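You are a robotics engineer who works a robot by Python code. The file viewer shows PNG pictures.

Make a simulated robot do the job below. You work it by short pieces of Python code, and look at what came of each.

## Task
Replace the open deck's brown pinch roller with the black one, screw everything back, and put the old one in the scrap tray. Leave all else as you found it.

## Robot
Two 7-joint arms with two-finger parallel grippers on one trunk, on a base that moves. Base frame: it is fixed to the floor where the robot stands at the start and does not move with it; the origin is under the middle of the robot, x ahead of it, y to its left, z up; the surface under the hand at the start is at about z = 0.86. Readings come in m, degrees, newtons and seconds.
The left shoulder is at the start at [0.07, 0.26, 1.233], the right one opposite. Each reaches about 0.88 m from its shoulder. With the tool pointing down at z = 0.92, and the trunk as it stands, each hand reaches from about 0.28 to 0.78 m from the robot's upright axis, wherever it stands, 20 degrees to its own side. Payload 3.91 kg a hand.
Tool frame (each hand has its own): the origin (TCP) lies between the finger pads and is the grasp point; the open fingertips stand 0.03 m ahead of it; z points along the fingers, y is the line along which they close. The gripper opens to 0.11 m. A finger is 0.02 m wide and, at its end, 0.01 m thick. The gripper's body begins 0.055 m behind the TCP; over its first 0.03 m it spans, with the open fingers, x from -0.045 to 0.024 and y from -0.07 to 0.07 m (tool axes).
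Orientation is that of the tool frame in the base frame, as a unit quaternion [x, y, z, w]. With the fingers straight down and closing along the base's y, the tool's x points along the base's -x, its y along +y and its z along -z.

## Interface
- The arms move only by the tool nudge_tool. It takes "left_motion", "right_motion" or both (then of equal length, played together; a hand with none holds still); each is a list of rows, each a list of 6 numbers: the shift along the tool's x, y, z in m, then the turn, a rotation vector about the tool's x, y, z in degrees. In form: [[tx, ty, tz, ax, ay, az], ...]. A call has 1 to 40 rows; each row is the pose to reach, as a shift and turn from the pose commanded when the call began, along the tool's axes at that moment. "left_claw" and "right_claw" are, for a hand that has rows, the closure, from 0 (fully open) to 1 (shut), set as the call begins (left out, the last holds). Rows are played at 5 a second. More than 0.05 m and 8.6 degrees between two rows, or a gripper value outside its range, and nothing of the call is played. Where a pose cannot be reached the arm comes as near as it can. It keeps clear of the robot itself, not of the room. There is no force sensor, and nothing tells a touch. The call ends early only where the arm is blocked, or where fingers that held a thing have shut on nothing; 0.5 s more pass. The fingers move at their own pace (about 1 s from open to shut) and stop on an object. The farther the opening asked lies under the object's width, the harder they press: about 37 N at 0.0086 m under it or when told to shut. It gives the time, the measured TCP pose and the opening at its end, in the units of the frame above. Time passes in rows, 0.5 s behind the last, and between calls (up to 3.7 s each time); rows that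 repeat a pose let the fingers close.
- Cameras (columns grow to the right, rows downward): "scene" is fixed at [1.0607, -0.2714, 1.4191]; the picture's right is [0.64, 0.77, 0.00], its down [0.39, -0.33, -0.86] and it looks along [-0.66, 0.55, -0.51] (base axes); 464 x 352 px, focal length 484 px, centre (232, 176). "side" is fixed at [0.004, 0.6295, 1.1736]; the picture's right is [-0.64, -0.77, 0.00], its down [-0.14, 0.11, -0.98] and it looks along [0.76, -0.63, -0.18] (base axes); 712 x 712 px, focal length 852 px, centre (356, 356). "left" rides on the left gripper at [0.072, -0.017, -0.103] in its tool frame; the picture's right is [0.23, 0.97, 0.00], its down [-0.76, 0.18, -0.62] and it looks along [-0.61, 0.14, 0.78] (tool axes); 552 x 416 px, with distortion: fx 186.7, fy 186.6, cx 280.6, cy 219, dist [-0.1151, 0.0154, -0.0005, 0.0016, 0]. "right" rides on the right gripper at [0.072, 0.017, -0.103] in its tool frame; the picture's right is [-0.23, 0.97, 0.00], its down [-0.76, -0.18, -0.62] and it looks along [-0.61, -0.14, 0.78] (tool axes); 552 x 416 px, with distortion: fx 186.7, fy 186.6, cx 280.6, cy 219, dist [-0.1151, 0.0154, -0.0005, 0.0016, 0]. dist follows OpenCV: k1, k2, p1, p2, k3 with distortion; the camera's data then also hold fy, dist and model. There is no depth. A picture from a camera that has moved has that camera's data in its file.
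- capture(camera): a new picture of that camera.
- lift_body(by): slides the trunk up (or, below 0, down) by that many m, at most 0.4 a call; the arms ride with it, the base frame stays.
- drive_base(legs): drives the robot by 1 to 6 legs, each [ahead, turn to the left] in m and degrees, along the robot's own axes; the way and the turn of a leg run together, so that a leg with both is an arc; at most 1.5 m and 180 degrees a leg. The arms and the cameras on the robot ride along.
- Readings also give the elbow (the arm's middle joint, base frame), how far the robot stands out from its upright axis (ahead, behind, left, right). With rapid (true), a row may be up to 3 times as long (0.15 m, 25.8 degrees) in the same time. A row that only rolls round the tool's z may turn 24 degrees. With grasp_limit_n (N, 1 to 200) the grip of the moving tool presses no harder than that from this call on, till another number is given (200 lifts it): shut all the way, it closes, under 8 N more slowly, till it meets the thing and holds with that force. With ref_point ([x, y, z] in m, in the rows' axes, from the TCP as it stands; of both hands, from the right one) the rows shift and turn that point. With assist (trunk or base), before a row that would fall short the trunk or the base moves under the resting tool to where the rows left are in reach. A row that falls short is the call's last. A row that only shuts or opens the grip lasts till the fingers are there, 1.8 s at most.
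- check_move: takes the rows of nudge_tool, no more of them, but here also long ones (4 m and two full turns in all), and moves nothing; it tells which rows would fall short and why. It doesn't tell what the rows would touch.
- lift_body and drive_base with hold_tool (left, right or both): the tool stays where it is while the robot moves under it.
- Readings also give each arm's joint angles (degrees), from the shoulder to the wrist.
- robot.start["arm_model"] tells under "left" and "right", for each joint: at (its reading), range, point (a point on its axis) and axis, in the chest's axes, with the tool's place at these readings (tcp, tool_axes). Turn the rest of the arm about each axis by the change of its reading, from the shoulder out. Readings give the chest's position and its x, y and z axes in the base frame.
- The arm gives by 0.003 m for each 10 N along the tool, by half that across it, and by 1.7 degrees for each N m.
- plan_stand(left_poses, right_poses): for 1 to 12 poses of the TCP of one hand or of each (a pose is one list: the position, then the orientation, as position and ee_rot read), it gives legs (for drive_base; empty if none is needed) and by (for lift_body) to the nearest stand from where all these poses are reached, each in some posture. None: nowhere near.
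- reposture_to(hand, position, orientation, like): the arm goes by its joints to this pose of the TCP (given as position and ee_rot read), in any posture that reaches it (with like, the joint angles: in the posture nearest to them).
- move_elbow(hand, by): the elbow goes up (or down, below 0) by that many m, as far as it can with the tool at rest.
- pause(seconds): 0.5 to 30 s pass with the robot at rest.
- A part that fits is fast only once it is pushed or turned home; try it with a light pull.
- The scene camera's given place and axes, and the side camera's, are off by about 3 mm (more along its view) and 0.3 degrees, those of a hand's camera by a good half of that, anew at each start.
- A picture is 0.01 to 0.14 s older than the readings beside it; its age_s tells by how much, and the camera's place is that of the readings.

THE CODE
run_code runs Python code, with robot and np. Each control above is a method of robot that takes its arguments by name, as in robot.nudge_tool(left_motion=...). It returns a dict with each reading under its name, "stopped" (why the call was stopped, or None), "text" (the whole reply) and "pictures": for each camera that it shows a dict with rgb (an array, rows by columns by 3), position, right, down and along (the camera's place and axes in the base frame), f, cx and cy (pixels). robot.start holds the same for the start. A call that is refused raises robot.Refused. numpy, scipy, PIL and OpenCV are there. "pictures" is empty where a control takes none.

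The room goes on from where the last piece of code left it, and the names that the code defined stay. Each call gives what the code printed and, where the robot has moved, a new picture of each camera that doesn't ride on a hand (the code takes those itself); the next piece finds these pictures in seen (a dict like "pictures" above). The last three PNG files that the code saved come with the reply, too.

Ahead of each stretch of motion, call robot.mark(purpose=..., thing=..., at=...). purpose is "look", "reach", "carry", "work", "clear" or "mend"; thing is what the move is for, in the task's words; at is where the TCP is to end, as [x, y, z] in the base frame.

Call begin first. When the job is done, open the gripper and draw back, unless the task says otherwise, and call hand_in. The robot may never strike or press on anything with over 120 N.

Request:
begin()

```text
The code runs in /workdir/runs/start0.
time: 0.0
left_position: [0.5499, 0.3555, 1.1041]
left_ee_rot: [0.0, 1.0, 0.0, 0.0]
left_gripper_width: 0.11
left_joint angles: [120.4, 39.5, -116.2, 91.4, -83.6, 22.8, 137.8]
left_elbow: [0.3436, 0.479, 1.3783]
right_position: [0.5727, -0.0945, 1.1723]
right_ee_rot: [-0.001, 1.0, 0.0, 0.0]
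right_gripper_width: 0.11
right_joint angles: [122.4, 5.3, -110.4, 73.8, -83.6, 35.6, 154.6]
right_elbow: [0.3935, -0.2636, 1.4252]
trunk travel left (down, up): [-0.743, 0.197]
robot x, y, heading: [-0.0016, -0.0012, -0.1]
stands out: [0.625, 0.284, 0.561, 0.343]
chest position: [0.0004, -0.0012, 1.2338]
chest axes: [[1.0, 0.0, -0.0002], [0.0, 1.0, -0.0001], [0.0002, 0.0001, 1.0]]
at 0 s; pictures: scene, side
```

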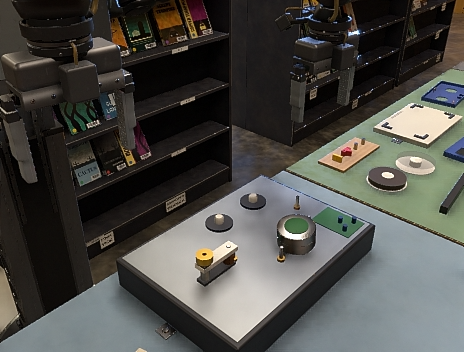

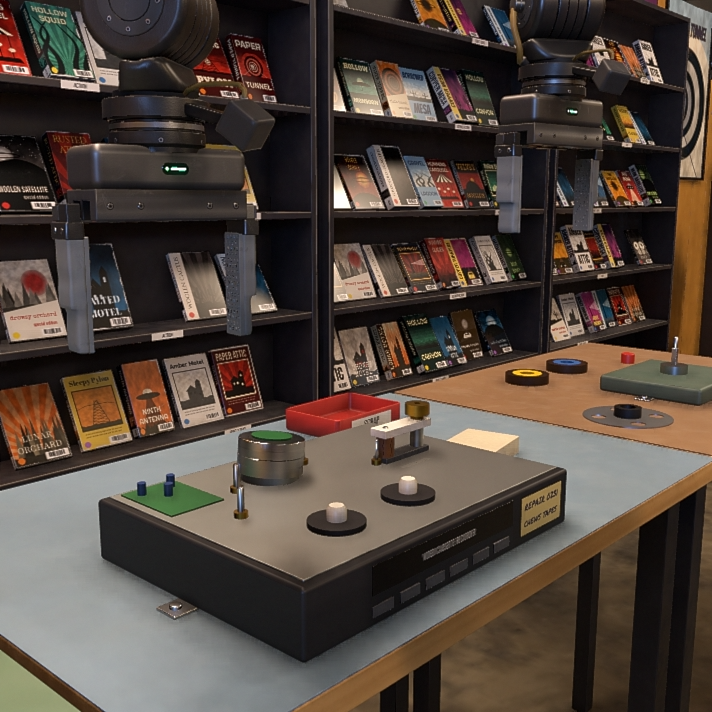

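```python
from PIL import Image
import cv2, json
print(robot.start.keys())
print(robot.start['arm_model'])
P={}
for c in ['scene','side','left','right']:
    r=robot.capture(camera=c)
    p=r['pictures'][c]; P[c]=p
    print(c,{k:v for k,v in p.items() if k!='rgb'})
Image.fromarray(P['left']['rgb']).resize((1104,832),Image.LANCZOS).save('l.png')
Image.fromarray(P['right']['rgb']).resize((1104,832),Image.LANCZOS).save('r.png')
Image.fromarray(P['side']['rgb']).crop((270,370,540,530)).resize((1350,800),Image.LANCZOS).save('s.png')
```

```text
dict_keys(['stopped', 'text', 'time', 'left_position', 'left_ee_rot', 'left_gripper_width', 'left_joint angles', 'left_elbow', 'right_position', 'right_ee_rot', 'right_gripper_width', 'right_joint angles', 'right_elbow', 'trunk travel left (down, up)', 'robot x, y, heading', 'stands out', 'chest position', 'chest axes', 'pictures', 'arm_model'])
{'left': {'at': [120.36, 39.5, -116.21, 91.41, -83.65, 22.83, 137.84], 'range': [[-66.0, 170.0], [-23.0, 147.0], [-147.0, 147.0], [2.0, 144.0], [-84.0, 84.0], [-115.0, 115.0], [-172.0, 172.0]], 'point': [[0.0698, 0.1876, 0.0001], [0.0698, 0.26, 0.0001], [0.1453, 0.3322, 0.0444], [0.3439, 0.4792, 0.1449], [0.5273, 0.3341, 0.1333], [0.5495, 0.3543, 0.0618], [0.5495, 0.3543, 0.0068]], 'axis': [[0.0, -1.0, -0.0001], [-0.5057, -0.0001, 0.8627], [-0.6657, -0.636, -0.3903], [0.2114, 0.3409, -0.916], [-0.6832, -0.6187, -0.3879], [-0.6713, 0.7412, 0.0001], [0.0001, 0.0, 1.0]], 'slides': [False, False, False, False, False, False, False], 'tcp': [0.5495, 0.3543, -0.1282], 'tool_axes': [[-1.0, -0.0001, 0.0001], [-0.0001, 1.0, 0.0], [-0.0001, 0.0, -1.0]]}, 'right': {'at': [122.41, 5.33, -110.44, 73.85, -83.65, 35.57, 154.61], 'range': [[-66.0, 170.0], [-23.0, 147.0], [-147.0, 147.0], [2.0, 144.0], [-84.0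, 84.0], [-115.0, 115.0], [-172.0, 172.0]], 'point': [[0.0698, -0.188, 0.0001], [0.0698, -0.2603, 0.0001], [0.1652, -0.2709, 0.0606], [0.3959, -0.2666, 0.1944], [0.5311, -0.0754, 0.1916], [0.5718, -0.0947, 0.1285], [0.5718, -0.0947, 0.0735]], 'axis': [[0.0, -1.0, -0.0001], [0.5361, 0.0001, -0.8441], [0.8405, -0.093, 0.5338], [-0.475, 0.3477, 0.8084], [0.7348, -0.3489, 0.5817], [0.4288, 0.9034, 0.0002], [0.0002, 0.0002, -1.0]], 'slides': [False, False, False, False, False, False, False], 'tcp': [0.5718, -0.0947, -0.0615], 'tool_axes': [[-1.0, -0.0001, -0.0002], [-0.0001, 1.0, 0.0002], [0.0002, 0.0002, -1.0]]}}
scene {'position': array([ 1.0607, -0.2714,  1.4191]), 'right': array([0.6378, 0.7702, 0.    ]), 'down': array([ 0.393 , -0.3254, -0.86  ]), 'along': array([-0.6624,  0.5485, -0.5103]), 'f': 483.6, 'cx': 232.0, 'cy': 176.0, 'age_s': 0.05}
side {'position': array([0.004 , 0.6295, 1.1736]), 'right': array([-0.6356, -0.7721,  0.    ]), 'down': array([-0.1385,  0.114 , -0.9838]), 'along': array([ 0.7595, -0.6252, -0.1794]), 'f': 852.0, 'cx': 356.0, 'cy': 356.0, 'age_s': 0.036}
left {'position': array([0.4784, 0.3389, 1.2071]), 'right': array([-0.2271,  0.9738,  0.0017]), 'down': array([0.7629, 0.1769, 0.6217]), 'along': array([ 0.6053,  0.1425, -0.7832]), 'f': 186.7, 'cx': 280.6, 'cy': 219.0, 'fy': 186.6, 'dist': array([-0.1151,  0.0154, -0.0005,  0.0016,  0.    ]), 'model': 'radial', 'age_s': 0.027}
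right {'position': array([ 0.5005, -0.0779,  1.2732]), 'right': array([ 0.2278,  0.9738, -0.001 ]), 'down': array([ 0.7621, -0.1776,  0.6226]), 'along': array([ 0.6061, -0.1425, -0.7826]), 'f': 186.7, 'cx': 280.6, 'cy': 219.0, 'fy': 186.6, 'dist': array([-0.1151,  0.0154, -0.0005,  0.0016,  0.    ]), 'model': 'radial', 'age_s': 0.031}
at 0 s; pictures: l.png, r.png, s.png
```

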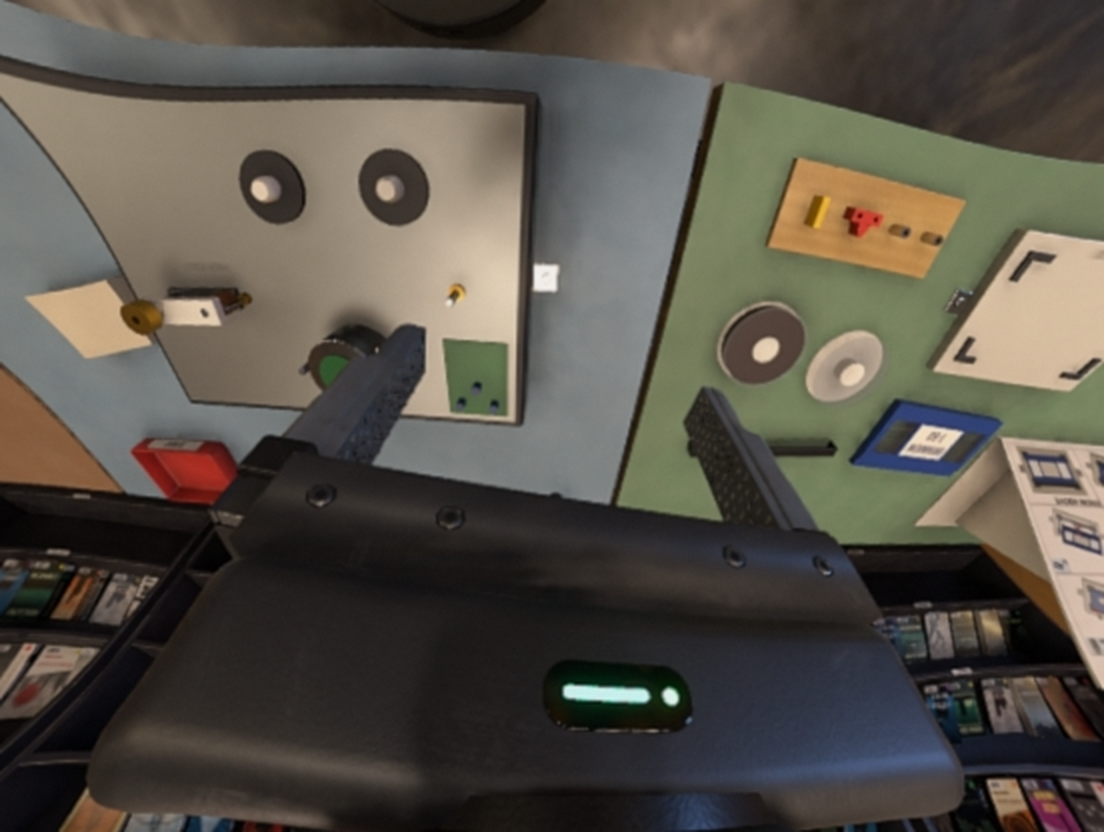

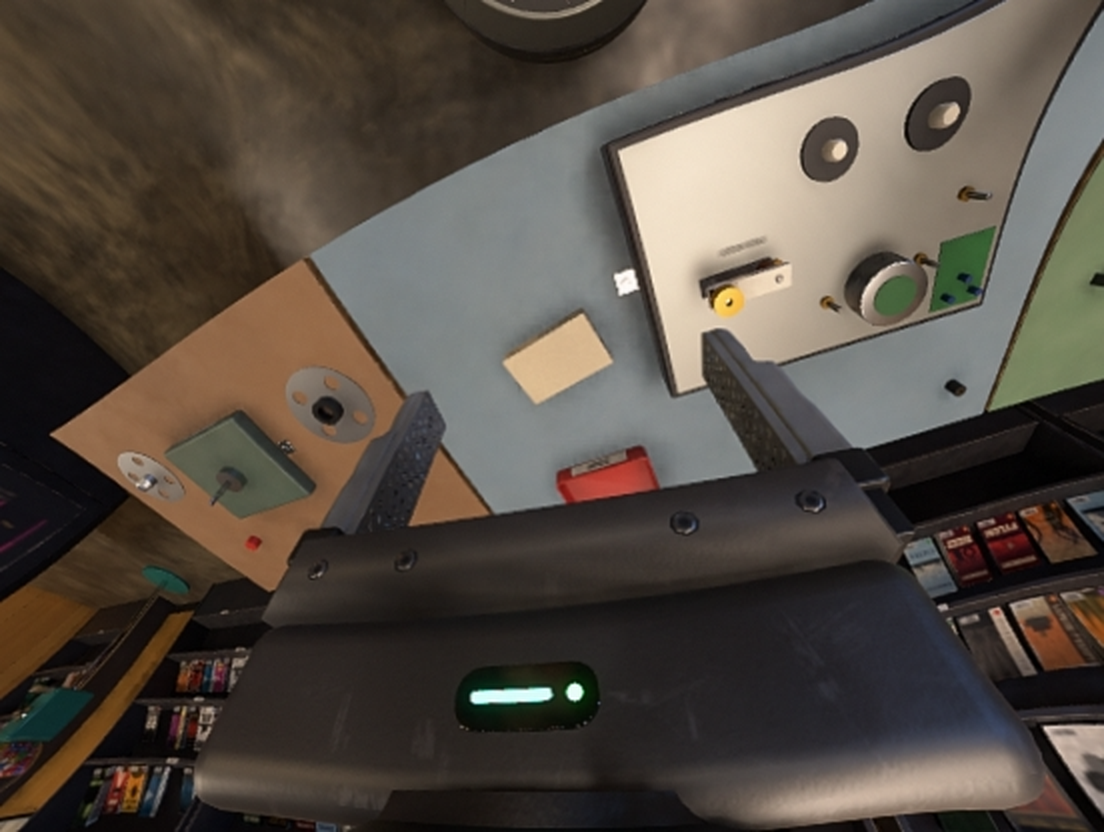

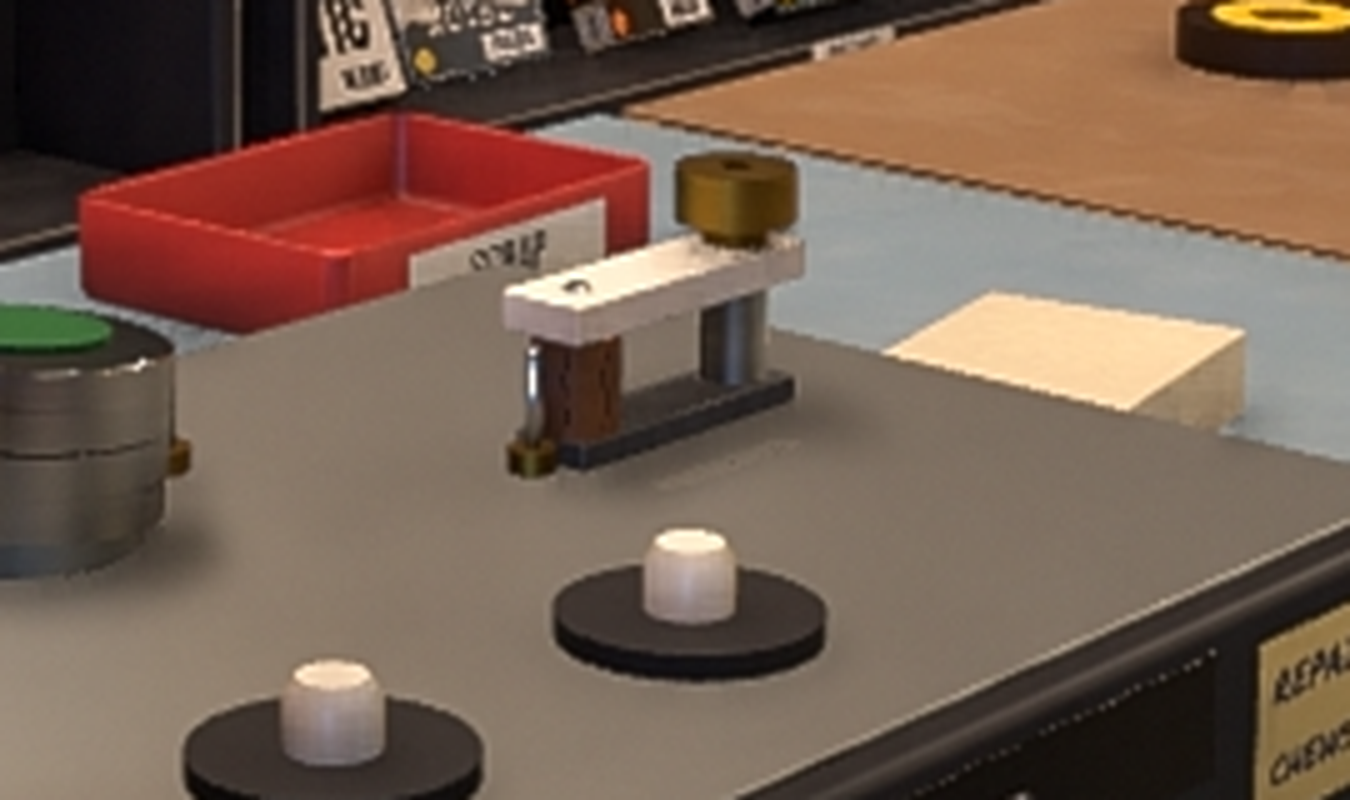

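```python
from scipy.spatial.transform import Rotation as Rot
from PIL import ImageDraw
def cam_R(p): return np.stack([p['right'],p['down'],p['along']],1)
def Kof(p): return np.array([[p['f'],0,p['cx']],[0,p.get('fy',p['f']),p['cy']],[0,0,1.]])
def ray(p,u,v):
    if 'dist' in p:
        xy=cv2.undistortPointsIter(np.array([[[u,v]]],float),Kof(p),np.array(p['dist'],float),None,None,(cv2.TERM_CRITERIA_COUNT|cv2.TERM_CRITERIA_EPS,100,1e-10))[0,0]
    else: xy=[(u-p['cx'])/p['f'],(v-p['cy'])/p['f']]
    d=cam_R(p)@np.array([xy[0],xy[1],1.]); return np.array(p['position']),d/np.linalg.norm(d)
def proj(p,X):
    X=np.atleast_2d(np.array(X,float)); Y=(X-p['position'])@np.linalg.inv(cam_R(p)).T
    uv,_=cv2.projectPoints(Y,np.zeros(3),np.zeros(3),Kof(p),np.array(p.get('dist',np.zeros(5)),float))
    return uv[:,0]
def onz(p,u,v,z):
    o,d=ray(p,u,v); return o+d*(z-o[2])/d[2]
def tri(obs):
    A=np.zeros((3,3));b=np.zeros(3)
    for p,u,v in obs:
        o,d=ray(p,u,v);M=np.eye(3)-np.outer(d,d);A+=M;b+=M@o
    X=np.linalg.solve(A,b)
    return X,[np.round(proj(p,X)[0]-[u,v],2) for p,u,v in obs]
def zoom(p,box,s,fn=None,pts=None,step=10,gain=1.0):
    x0,y0,x1,y1=box
    a=p['rgb']
    if gain!=1: a=(255*(a/255.)**(1/gain)).astype(np.uint8)
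    im=Image.fromarray(a).crop(box).resize(((x1-x0)*s,(y1-y0)*s),Image.BICUBIC)
    d=ImageDraw.Draw(im)
    for x in range((x0//step+1)*step,x1,step):
        X=(x-x0+.5)*s; d.line([(X,0),(X,8)],fill=(0,255,255)); d.text((X-8,9),str(x),fill=(0,255,255))
    for y in range((y0//step+1)*step,y1,step):
        Y=(y-y0+.5)*s; d.line([(0,Y),(8,Y)],fill=(0,255,255)); d.text((10,Y-5),str(y),fill=(0,255,255))
    if pts is not None:
        for u,v in pts:
            X=(u-x0+.5)*s;Y=(v-y0+.5)*s; d.ellipse([X-1.2,Y-1.2,X+1.2,Y+1.2],fill=(0,255,0))
    if fn: im.save(fn)
    return im
zoom(P['side'],(360,390,450,475),12,'a.png')
zoom(P['scene'],(180,225,260,295),13,'b.png')
zoom(P['right'],(335,105,425,175),13,'c.png')
```

```text
at 0 s; pictures: a.png, b.png, c.png
```

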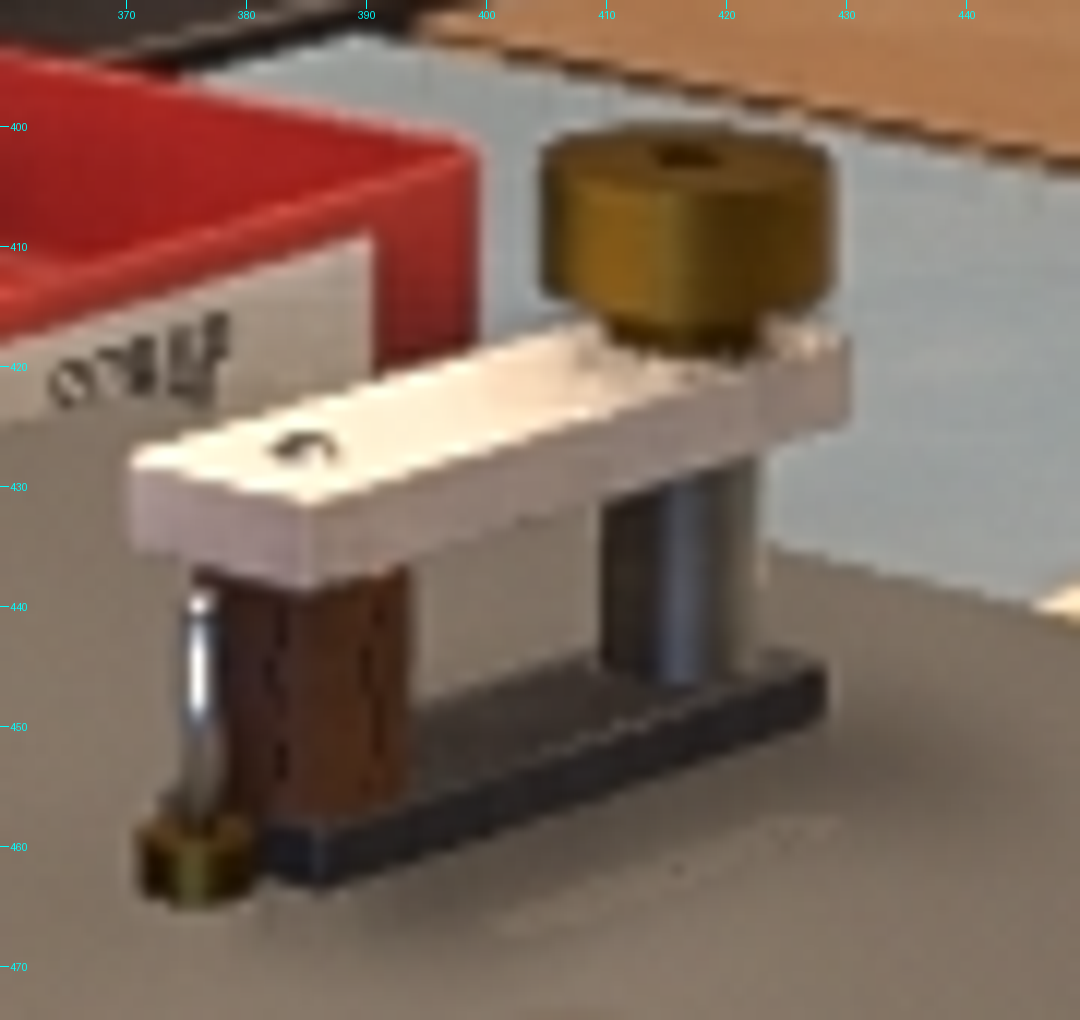

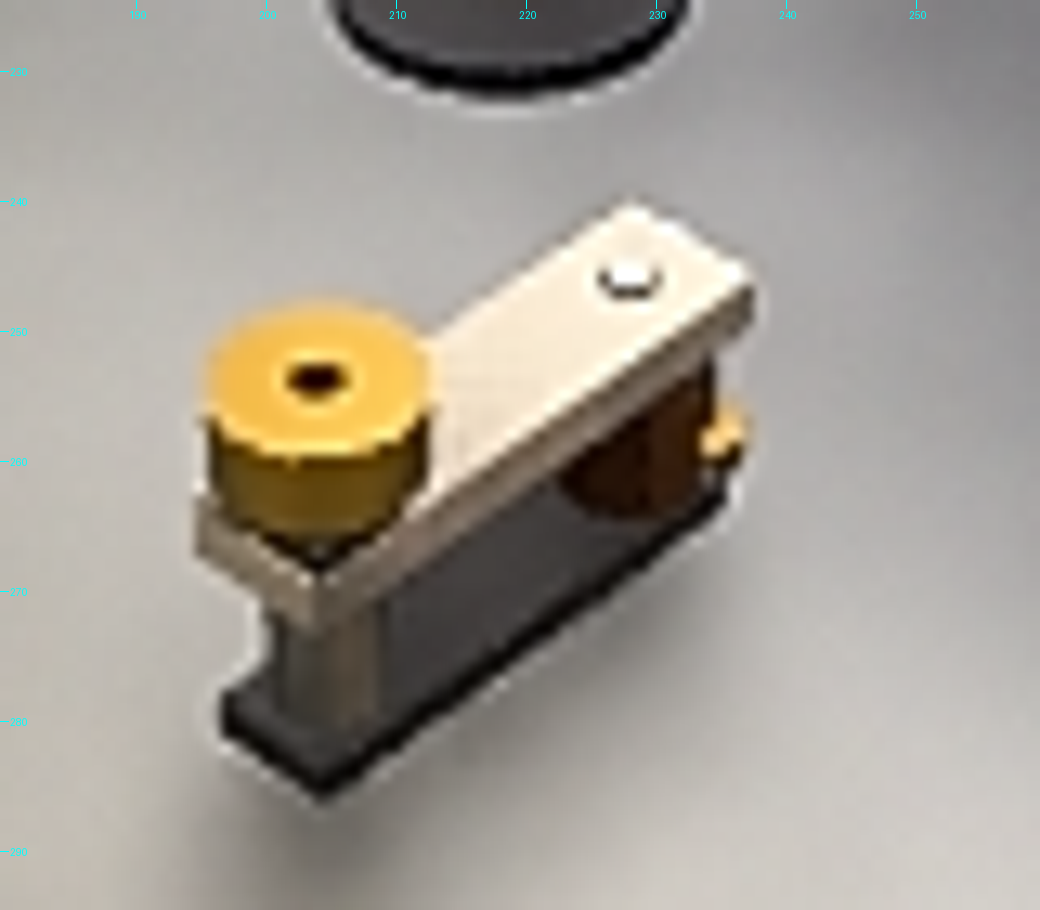

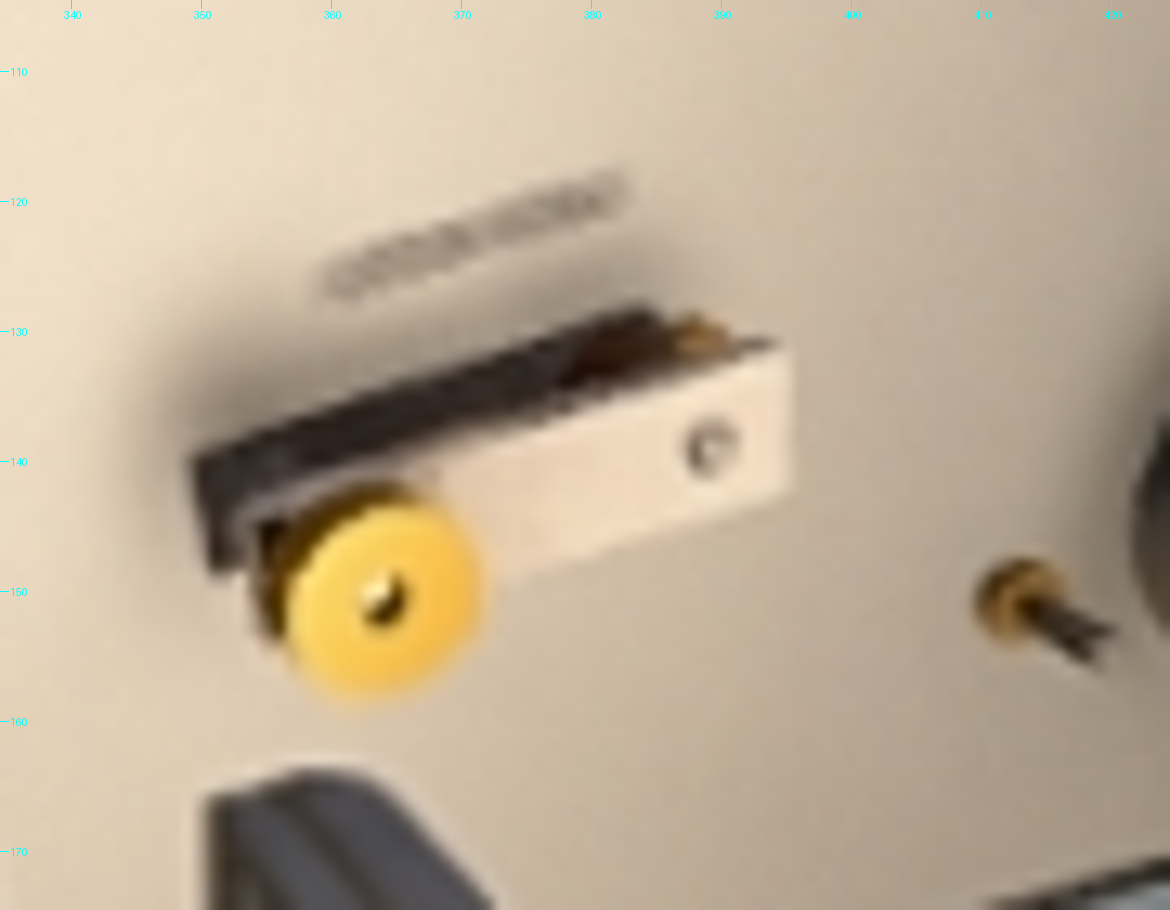

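```python
zoom(P['left'],(50,130,140,185),13,'a.png')
zoom(P['right'],(450,170,505,215),18,'b.png',gain=1.6)
zoom(P['right'],(235,140,345,260),9,'c.png')
S,C,R,L=P['side'],P['scene'],P['right'],P['left']
print('nut top',tri([(S,416.8,402.6),(C,203.8,253.6),(R,363.8,150.5)]))
print('pin top',tri([(S,384.8,426.8),(C,227.9,246),(R,389.1,139)]))
print('plate c1 (near,+y)',tri([(S,385.4,431.2),(C,228,240),(R,395,131.3)]))
print('plate c2 (far,+y)',tri([(S,370.2,427.7),(C,237.5,245.6),(R,395.3,142.3)]))
print('plate c3 (near,-y)',tri([(S,430.2,417.7),(C,194.4,262.6)]))
print('capstan base',tri([(S,375.7,459),(C,235,257.5),(R,388.5,130.5)]))
```

```text
nut top (array([0.62442869, 0.03664245, 0.97081913]), [array([ 0.71, -2.03]), array([-0.67,  2.55]), array([ 1.97, -0.84])])
pin top (array([0.61832558, 0.08613705, 0.95497721]), [array([ 0.5 , -2.26]), array([-0.4 ,  2.56]), array([ 1.85, -1.06])])
plate c1 (near,+y) (array([0.60690425, 0.09562068, 0.9545795 ]), [array([ 0.35, -2.33]), array([-0.41,  2.55]), array([ 1.86, -1.15])])
plate c2 (far,+y) (array([0.62638075, 0.09823432, 0.95443132]), [array([ 0.55, -2.24]), array([-0.38,  2.6 ]), array([ 1.89, -1.02])])
plate c3 (near,-y) (array([0.61180897, 0.03000593, 0.95410047]), [array([ 0.27, -0.04]), array([0.19, 0.03])])
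capstan base (array([0.61547193, 0.10055523, 0.92383588]), [array([ 0.34, -0.86]), array([-1.37,  2.07]), array([ 2.2, -0.2])])
at 0 s; pictures: a.png, b.png, c.png
```

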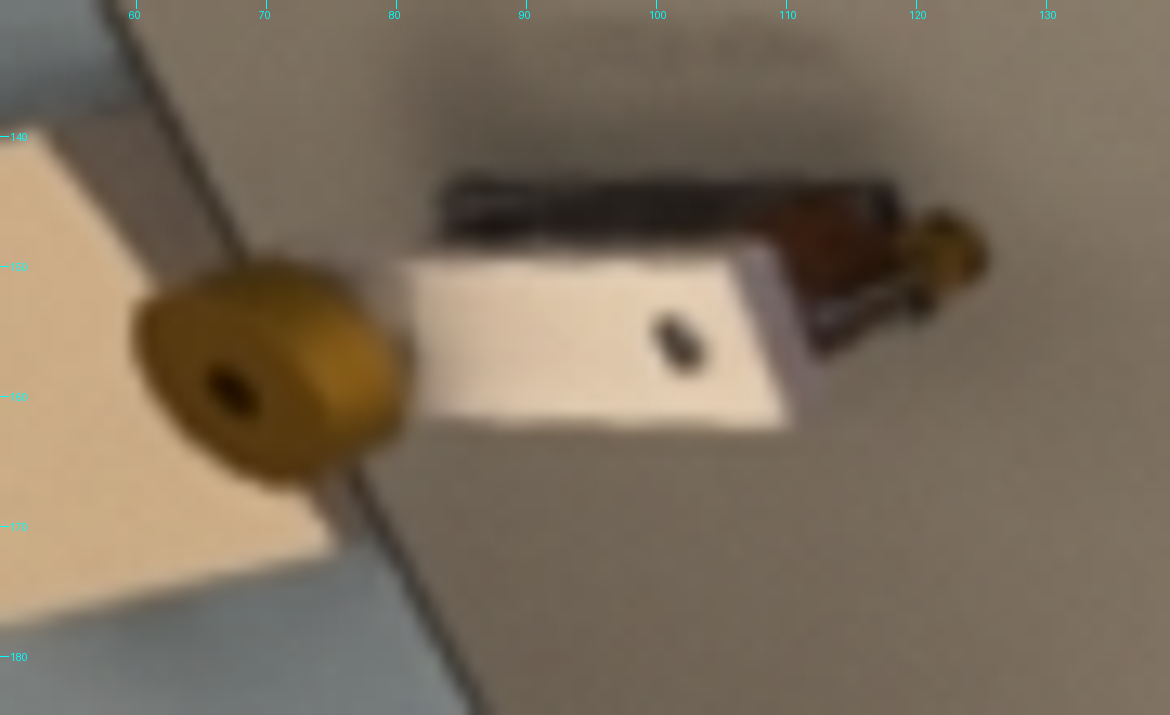

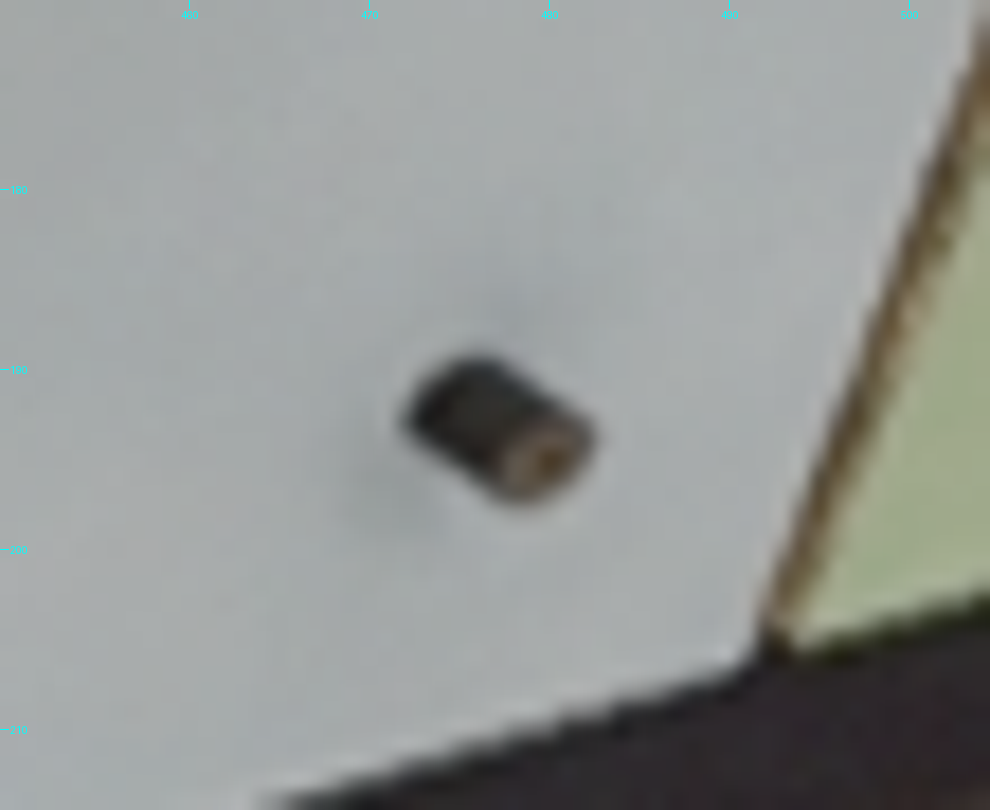

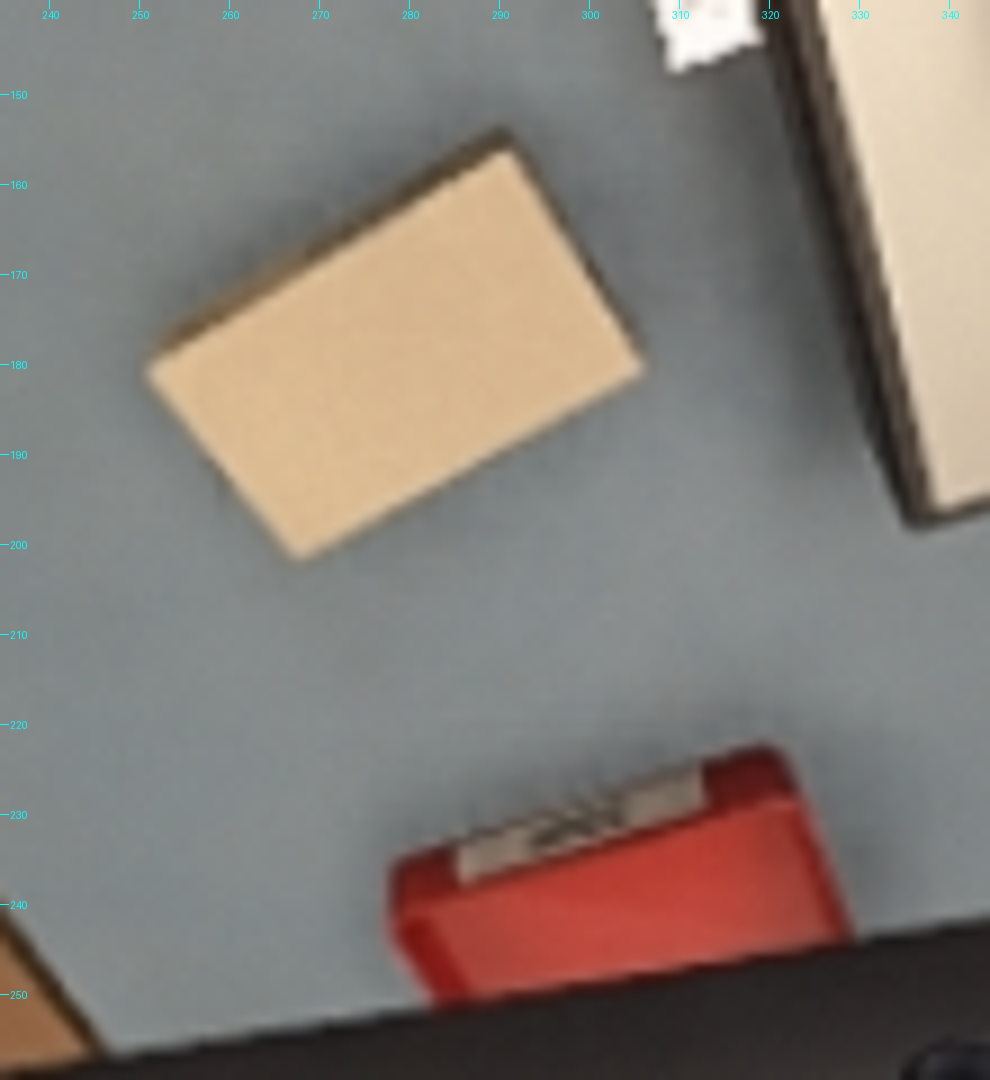

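```python
np.set_printoptions(precision=4,suppress=True)
print('nut top',tri([(S,416.8,402.6),(C,203.8,253.6),(R,363.8,150.5),(L,67.5,159.6)]))
print('nut top LR',tri([(R,363.8,150.5),(L,67.5,159.6)]))
print('nut top SC',tri([(S,416.8,402.6),(C,203.8,253.6)]))
print('pin LR',tri([(R,389.1,139),(L,101.8,156)]))
print('black top',onz(R,479.7,195,0.883),'base',onz(R,474.7,192,0.86))
for uv in [(291,156),(306,180),(267.7,202),(250.5,181)]: print('pad',onz(R,*uv,0.88))
for uv in [(278,235),(320,222)]: print('tray base',onz(R,*uv,0.86))
for uv in [(286,409),(350,393),(399,402),(337,421)]: print('tray rim',onz(S,*uv,0.888))
for uv in [(155,129),(300,54),(400,13)]: print('edge',onz(R,*uv,0.86))
for uv in [(355,40),(200,24)]: print('edgeL',onz(L,*uv,0.86))
print('deck',tri([(S,304,581),(C,260,176),(L,262,52)]))
zoom(P['side'],(270,380,540,480),5,'a.png')
zoom(P['left'],(220,190,330,270),10,'b.png',gain=1.5)
zoom(P['scene'],(100,150,464,352),4,'c.png',step=20)
```

```text
nut top (array([0.6244, 0.0377, 0.9694]), [array([-0.07, -0.56]), array([-0.02,  2.98]), array([ 2.31, -1.24]), array([-2.34, -0.03])])
nut top LR (array([0.6274, 0.0356, 0.9644]), [array([-0.07, -0.27]), array([0.03, 0.31])])
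nut top SC (array([0.6202, 0.0413, 0.9702]), [array([ 0.26, -0.03]), array([0.19, 0.02])])
pin LR (array([0.6208, 0.0859, 0.9486]), [array([-0.14, -0.65]), array([0.05, 0.75])])
black top [0.8452 0.4049 0.883 ] base [0.8507 0.4107 0.86  ]
pad [ 0.642  -0.0886  0.88  ]
pad [ 0.7058 -0.0658  0.88  ]
pad [ 0.7445 -0.1686  0.88  ]
pad [ 0.6787 -0.1921  0.88  ]
tray base [ 0.8792 -0.175   0.86  ]
tray base [ 0.857  -0.0453  0.86  ]
tray rim [ 0.9573 -0.0289  0.888 ]
tray rim [ 0.9786 -0.161   0.888 ]
tray rim [ 0.8883 -0.1787  0.888 ]
tray rim [ 0.8605 -0.0431  0.888 ]
edge [ 0.514  -0.3634  0.86  ]
edge [ 0.467  -0.0359  0.86  ]
edge [0.4375 0.14   0.86  ]
edgeL [0.3983 0.4314 0.86  ]
edgeL [0.4285 0.2096 0.86  ]
deck (array([0.45  , 0.3092, 0.9182]), [array([-0.75, -2.16]), array([0.54, 0.9 ]), array([ 0.13, -2.12])])
at 0 s; pictures: a.png, b.png, c.png
```

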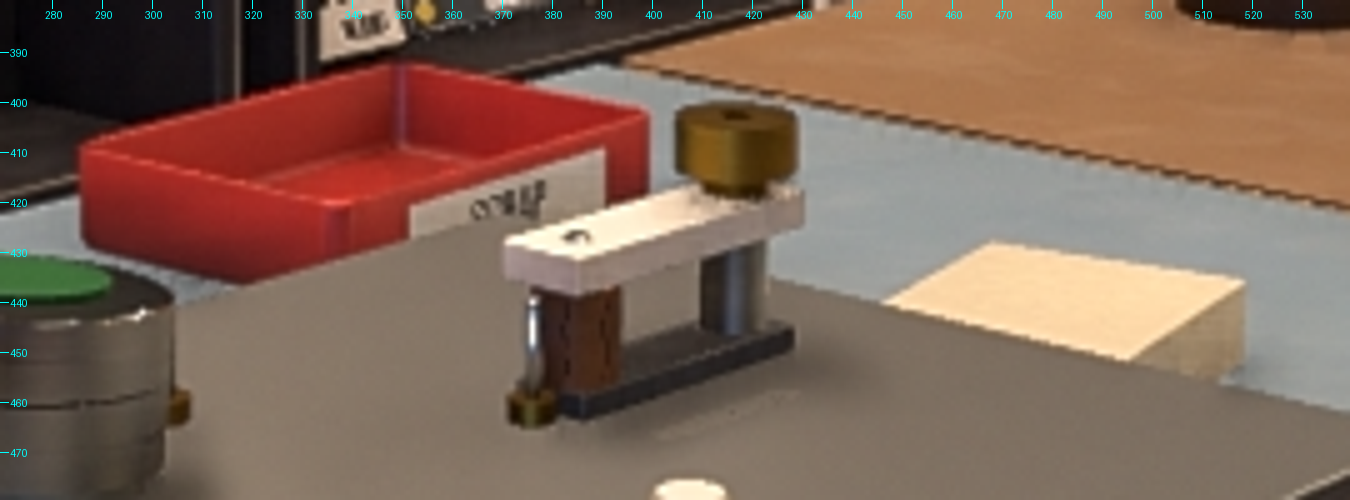

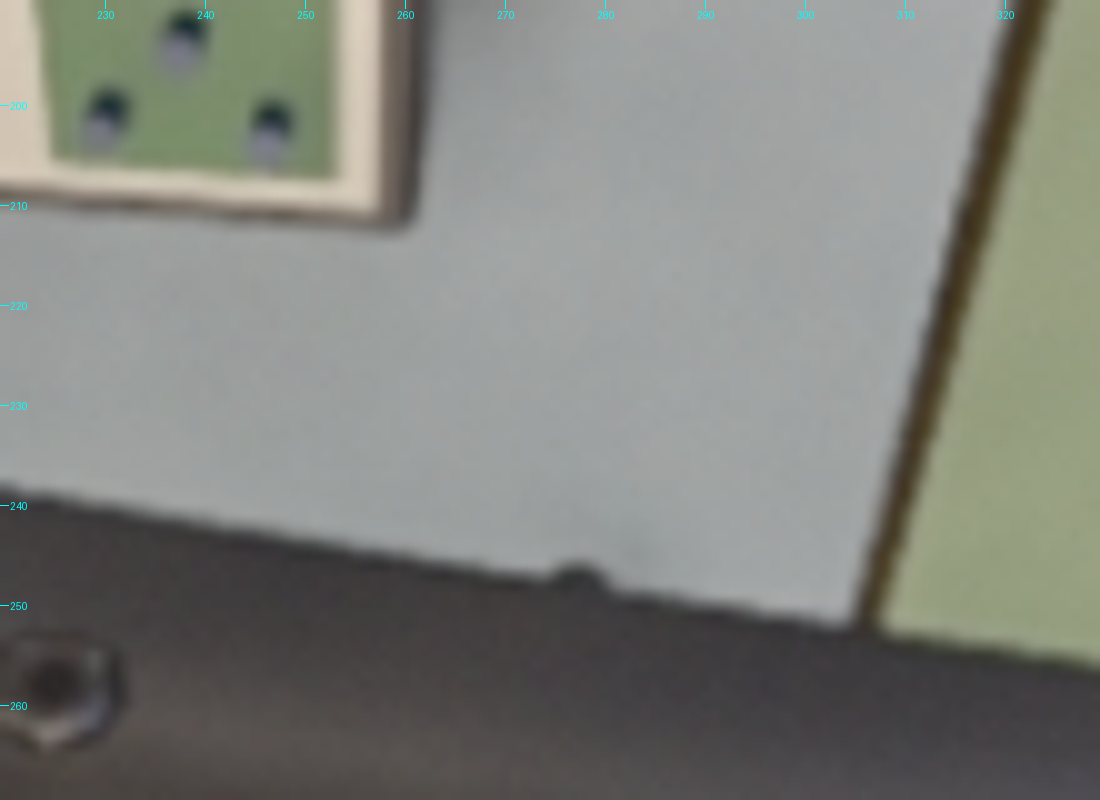

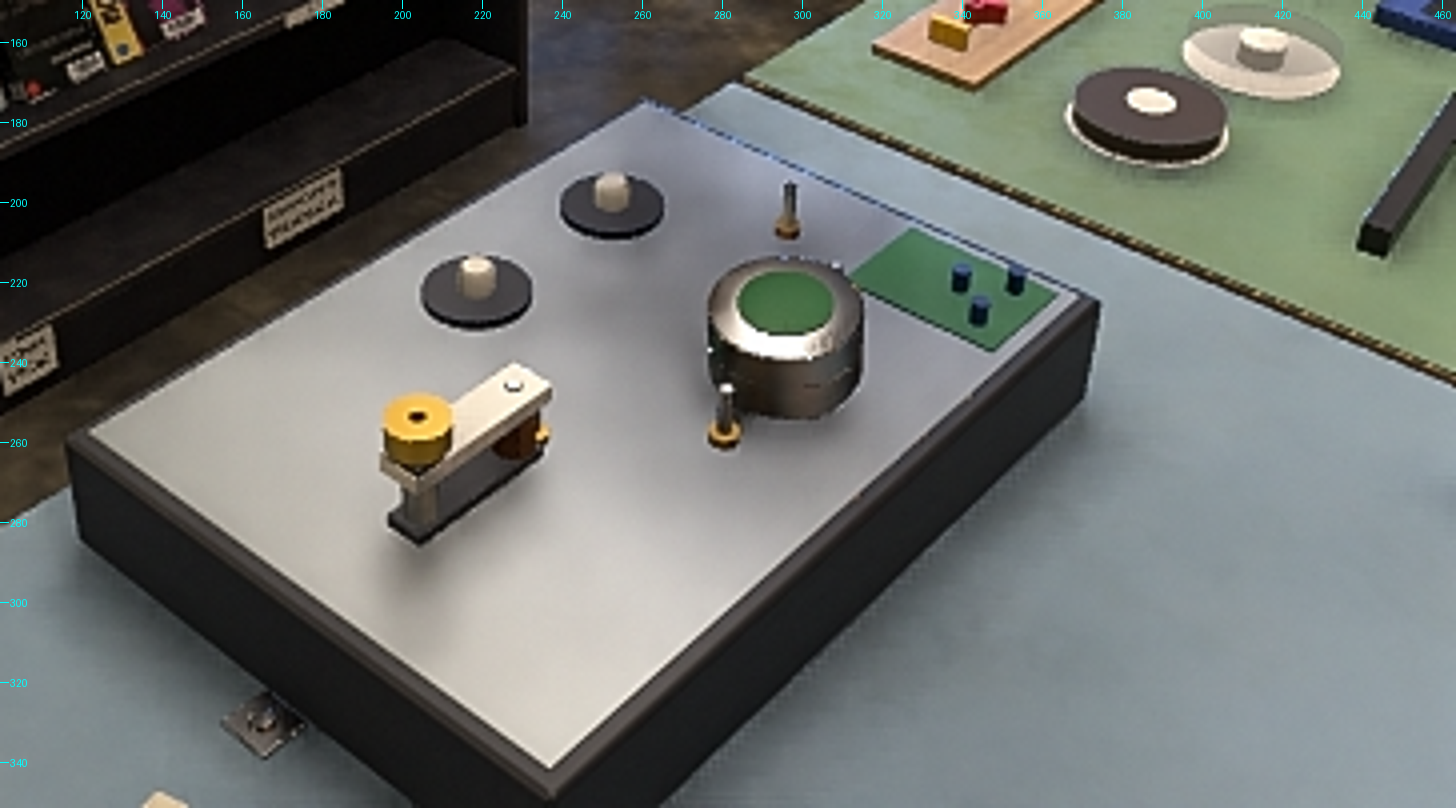

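```python
R0=Rot.from_quat([0,1,0,0])
def Ry(yaw): return Rot.from_euler('z',yaw,degrees=True)*R0
def pose(p,yaw): return list(map(float,p))+list(map(float,Ry(yaw).as_quat()))
lp=[pose([0.85,0.41,0.895],-60),pose([0.85,0.41,0.99],-60),pose([0.62,0.087,0.96],-82.6),pose([0.62,0.087,1.02],-82.6)]
rp=[pose([0.625,0.037,0.985],0),pose([0.625,0.037,0.985],180),pose([0.62,0.087,0.96],97.4),pose([0.62,0.087,1.02],97.4),pose([0.69,-0.13,0.915],97.4),pose([0.905,-0.10,0.91],20),pose([0.905,-0.10,0.97],20)]
r=robot.plan_stand(left_poses=lp,right_poses=rp); print(r['text'])
r=robot.plan_stand(left_poses=lp); print(r['text'])
r=robot.plan_stand(right_poses=rp); print(r['text'])
for z in [0,0.15,0.3]: print(onz(R,277,30,z),onz(L,232,18,z))
for uv in [(650,700),(690,700),(585,700),(400,700),(425,700)]: 
    o,d=ray(S,*uv); print(uv,[o+d*(x-o[0])/d[0] for x in (0.48,0.55,0.9)])
```

```text
legs: [[0.0, 14.0], [0.3092, 0.0], [0.0, -14.0]]
by: -0.1
legs: [[0.3, 0.0]]
by: 0.0
legs: [[0.0, 14.0], [0.3092, 0.0], [0.0, -14.0]]
by: -0.1
[ 0.262  -0.0447  0.    ] [0.2545 0.0444 0.    ]
[ 0.2901 -0.0486  0.15  ] [0.2823 0.081  0.15  ]
[ 0.3182 -0.0525  0.3   ] [0.3101 0.1176 0.3   ]
(650, 700) [array([ 0.48  , -0.2017,  0.6068]), array([ 0.55  , -0.3239,  0.5235]), array([ 0.9   , -0.9351,  0.1067])]
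(690, 700) [array([ 0.48  , -0.2942,  0.5696]), array([ 0.55  , -0.4301,  0.4808]), array([ 0.9   , -1.1093,  0.0366])]
(585, 700) [array([ 0.48  , -0.0734,  0.6584]), array([ 0.55  , -0.1768,  0.5826]), array([ 0.9   , -0.6936,  0.2038])]
(400, 700) [array([0.48  , 0.1902, 0.7644]), array([0.55  , 0.1256, 0.7042]), array([ 0.9   , -0.1974,  0.4034])]
(425, 700) [array([0.48  , 0.1611, 0.7527]), array([0.55  , 0.0922, 0.6908]), array([ 0.9   , -0.2522,  0.3813])]
at 0 s; pictures: scene, side
```

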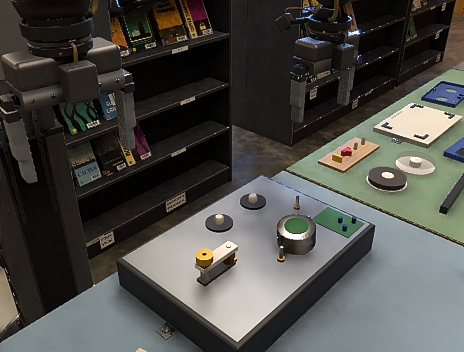

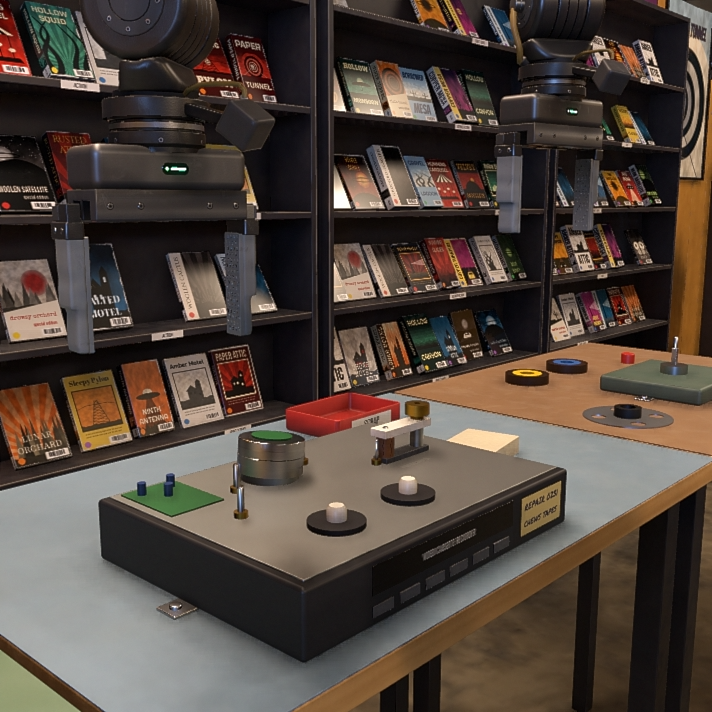

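```python
from scipy.optimize import least_squares
AM=robot.start['arm_model']
def fk(h,q):
    m=AM[h]; Rm=np.eye(3); t=np.zeros(3)
    for i in range(7):
        a=np.array(m['axis'][i]);a=a/np.linalg.norm(a);p=np.array(m['point'][i])
        Ri=Rot.from_rotvec(a*np.radians(q[i]-m['at'][i])).as_matrix()
        t=t+Rm@(p-Ri@p);Rm=Rm@Ri
        if i==2: el=Rm@np.array(m['point'][3])+t
    return Rm@np.array(m['tcp'])+t, Rm@np.array(m['tool_axes']).T, el
def ik(h,p,Rt,chest,q0=None):
    m=AM[h];lo,hi=np.array(m['range']).T
    q0=np.clip(np.array(m['at'] if q0 is None else q0),lo+.1,hi-.1)
    def f(q):
        x,Rm,_=fk(h,q)
        return np.r_[(x+chest-p)*1000,Rot.from_matrix(Rm@Rt.as_matrix().T).as_rotvec()*300,(q-q0)*0.002]
    s=least_squares(f,q0,bounds=(lo,hi)); return s.x,np.linalg.norm(s.fun[:6])
for dx in [0.15,0.2,0.25]:
  for dz in [0,-0.08]:
    ch=np.array([dx,0,1.233+dz]);print(dx,dz)
    for h,p,y in [('left',[0.85,0.41,0.895],-60),('left',[0.85,0.41,1.02],-60),('left',[0.62,0.087,0.96],-82.6),('right',[0.625,0.037,0.985],10),('right',[0.62,0.087,0.96],97),('right',[0.91,-0.1,0.905],60)]:
        q,e=ik(h,np.array(p),Ry(y),ch);print('  ',h,p,np.round(q),round(e,1),fk(h,q)[2]+ch)
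```

```text
0.15 0
   left [0.85, 0.41, 0.895] [  88.   14. -147.   22.  -56.   50.   56.] 6.3 [0.5902 0.3323 1.1918]
   left [0.85, 0.41, 1.02] [ 101.   14. -147.   27.  -69.   52.   48.] 7.7 [0.5888 0.3371 1.2782]
   left [0.62, 0.087, 0.96] [ 104.   11. -113.  108.  -67.    7.  103.] 0.0 [0.5882 0.3043 1.3136]
   right [0.625, 0.037, 0.985] [ 96.  -5. -96.  87. -84.   7. 172.] 1.0 [ 0.5918 -0.1951  1.2723]
   right [0.62, 0.087, 0.96] [ 109.  -17. -120.   84.  -56.   21.   96.] 0.0 [ 0.56   -0.1235  1.3317]
   right [0.91, -0.1, 0.905] [  89.  -12. -147.   22.  -50.   47.   86.] 51.7 [ 0.586  -0.1657  1.2004]
0.15 -0.08
   left [0.85, 0.41, 0.895] [  96.   14. -147.   25.  -65.   52.   51.] 4.9 [0.5916 0.3357 1.1676]
   left [0.85, 0.41, 1.02] [ 109.   15. -147.   30.  -76.   53.   44.] 18.9 [0.5784 0.3384 1.25  ]
   left [0.62, 0.087, 0.96] [ 113.   12. -108.  109.  -70.   17.  104.] 0.0 [0.5699 0.3123 1.2904]
   right [0.625, 0.037, 0.985] [107.  -5. -95.  87. -84.  18. 172.] 3.4 [ 0.5774 -0.1955  1.2628]
   right [0.62, 0.087, 0.96] [ 117.  -15. -115.   85.  -60.   29.   95.] 0.0 [ 0.5439 -0.1343  1.3056]
   right [0.91, -0.1, 0.905] [  97.  -12. -147.   25.  -55.   52.   84.] 47.5 [ 0.5872 -0.1663  1.1719]
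0.2 0
   left [0.85, 0.41, 0.895] [  99.   25. -145.   57.  -48.   33.   70.] 0.0 [0.6198 0.4039 1.2641]
   left [0.85, 0.41, 1.02] [ 113.   25. -147.   61.  -57.   40.   67.] 0.0 [0.6017 0.405  1.3469]
   left [0.62, 0.087, 0.96] [ 103.   11. -110.  119.  -69.    3.  113.] 0.0 [0.6388 0.3061 1.3097]
   right [0.625, 0.037, 0.985] [ 96.  -5. -95.  90. -84.   9. 172.] 35.5 [ 0.6419 -0.1936  1.2679]
   right [0.62, 0.087, 0.96] [ 108.  -16. -115.   94.  -59.   15.  103.] 0.0 [ 0.612  -0.1284  1.3312]
   right [0.91, -0.1, 0.905] [  89.  -13. -147.   24.  -55.   49.   85.] 15.0 [ 0.6343 -0.1583  1.2039]
0.2 -0.08
   left [0.85, 0.41, 0.895] [ 108.   26. -145.   60.  -54.   36.   68.] 0.0 [0.6086 0.4087 1.2383]
   left [0.85, 0.41, 1.02] [ 119.   23. -147.   56.  -67.   47.   59.] 0.0 [0.5935 0.3893 1.3036]
   left [0.62, 0.087, 0.96] [ 113.   13. -105.  121.  -71.   14.  114.] 0.0 [0.6187 0.3164 1.2919]
   right [0.625, 0.037, 0.985] [108.  -6. -95.  90. -84.  21. 172.] 38.1 [ 0.6256 -0.191   1.2658]
   right [0.62, 0.087, 0.96] [ 117.  -14. -108.   95.  -63.   24.  103.] 0.0 [ 0.5964 -0.1419  1.3061]
   right [0.91, -0.1, 0.905] [  98.  -13. -147.   28.  -59.   54.   83.] 11.3 [ 0.6349 -0.1593  1.1789]
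0.25 0
   left [0.85, 0.41, 0.895] [ 102.   34. -136.   73.  -54.   20.   71.] 0.0 [0.6418 0.4565 1.2763]
   left [0.85, 0.41, 1.02] [ 115.   35. -134.   77.  -66.   26.   69.] 0.0 [0.6195 0.4615 1.3503]
   left [0.62, 0.087, 0.96] [ 103.   10. -108.  129.  -70.    0.  124.] 0.0 [0.6906 0.2958 1.3064]
   right [0.625, 0.037, 0.985] [ 95.  -6. -94.  93. -84.  10. 172.] 69.7 [ 0.6919 -0.1905  1.2613]
   right [0.62, 0.087, 0.96] [ 107.  -17. -110.  102.  -62.   11.  112.] 0.0 [ 0.6612 -0.1239  1.3278]
   right [0.91, -0.1, 0.905] [  98.   -6. -142.   52.  -48.   37.   98.] 0.0 [ 0.6936 -0.2005  1.2619]
0.25 -0.08
   left [0.85, 0.41, 0.895] [ 110.   36. -135.   76.  -62.   23.   70.] 0.0 [0.6274 0.463  1.2445]
   left [0.85, 0.41, 1.02] [ 123.   33. -136.   74.  -72.   34.   65.] 0.0 [0.6069 0.4476 1.3159]
   left [0.62, 0.087, 0.96] [ 113.   12. -102.  131.  -70.   13.  126.] 0.0 [0.6679 0.3094 1.2964]
   right [0.625, 0.037, 0.985] [108.  -7. -94.  93. -84.  24. 172.] 72.6 [ 0.6732 -0.1833  1.2686]
   right [0.62, 0.087, 0.96] [ 116.  -14. -103.  104.  -65.   20.  113.] 0.0 [ 0.6462 -0.1397  1.3049]
   right [0.91, -0.1, 0.905] [ 107.   -5. -140.   56.  -53.   41.   97.] 0.0 [ 0.6858 -0.2073  1.2391]
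at 0 s; pictures: none, as the robot has not moved
```

```python
LOG=[]
ST={}
def upd(r):
    global ST
    ST=r
    return r
def show(r=None):
    r=r or ST
    print('t',r['time'],'stopped',r['stopped'])
    for h in ['left','right']:
        Rm=Rot.from_quat(r[h+'_ee_rot']); e=(Rm*R0.inv()).as_euler('ZYX',degrees=True)
        print(h,np.array(r[h+'_position']),'ypr',np.round(e,2),'w',r[h+'_gripper_width'],'q',r[h+'_joint angles'])
def cap(c,tag=''):
    r=robot.capture(camera=c);p=dict(r['pictures'][c]);p['tag']=tag;p['cam']=c
    for h in ['left','right']:
        src=r if h+'_position' in r else ST
        p[h+'_p']=np.array(src[h+'_position']);p[h+'_q']=np.array(src[h+'_ee_rot']);p[h+'_w']=src[h+'_gripper_width']
    LOG.append(p);return p
ST=robot.start
for c in P: P[c]=cap(c,'start')
S,C,R,L=P['side'],P['scene'],P['right'],P['left']
robot.mark(purpose='reach',thing='open deck',at=[0.823,-0.095,1.172])
r=upd(robot.drive_base(legs=[[0.25,0]]));print(r['text'])
L1=cap('left','drive');R1=cap('right','drive')
Image.fromarray(L1['rgb']).resize((1104,832),Image.LANCZOS).save('l.png')
Image.fromarray(R1['rgb']).resize((1104,832),Image.LANCZOS).save('r.png')
```

```text
time: 2.3
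left_position: [0.8018, 0.3558, 1.1041]
left_ee_rot: [0.0, 1.0, 0.0, -0.001]
left_gripper_width: 0.11
left_joint angles: [120.4, 39.5, -116.2, 91.4, -83.6, 22.8, 137.8]
left_elbow: [0.5961, 0.4784, 1.379]
right_position: [0.8251, -0.0944, 1.1706]
right_ee_rot: [-0.001, 1.0, 0.0, -0.001]
right_gripper_width: 0.11
right_joint angles: [122.4, 5.3, -110.4, 73.8, -83.6, 35.6, 154.6]
right_elbow: [0.6443, -0.2678, 1.427]
trunk travel left (down, up): [-0.743, 0.197]
robot x, y, heading: [0.2479, -0.0006, -0.0]
stands out: [0.627, 0.284, 0.561, 0.343]
chest position: [0.2513, -0.0004, 1.2327]
chest axes: [[1.0, -0.0001, -0.0017], [0.0001, 1.0, -0.0002], [0.0017, 0.0002, 1.0]]
at 2 s; pictures: scene, side, l.png, r.png
```

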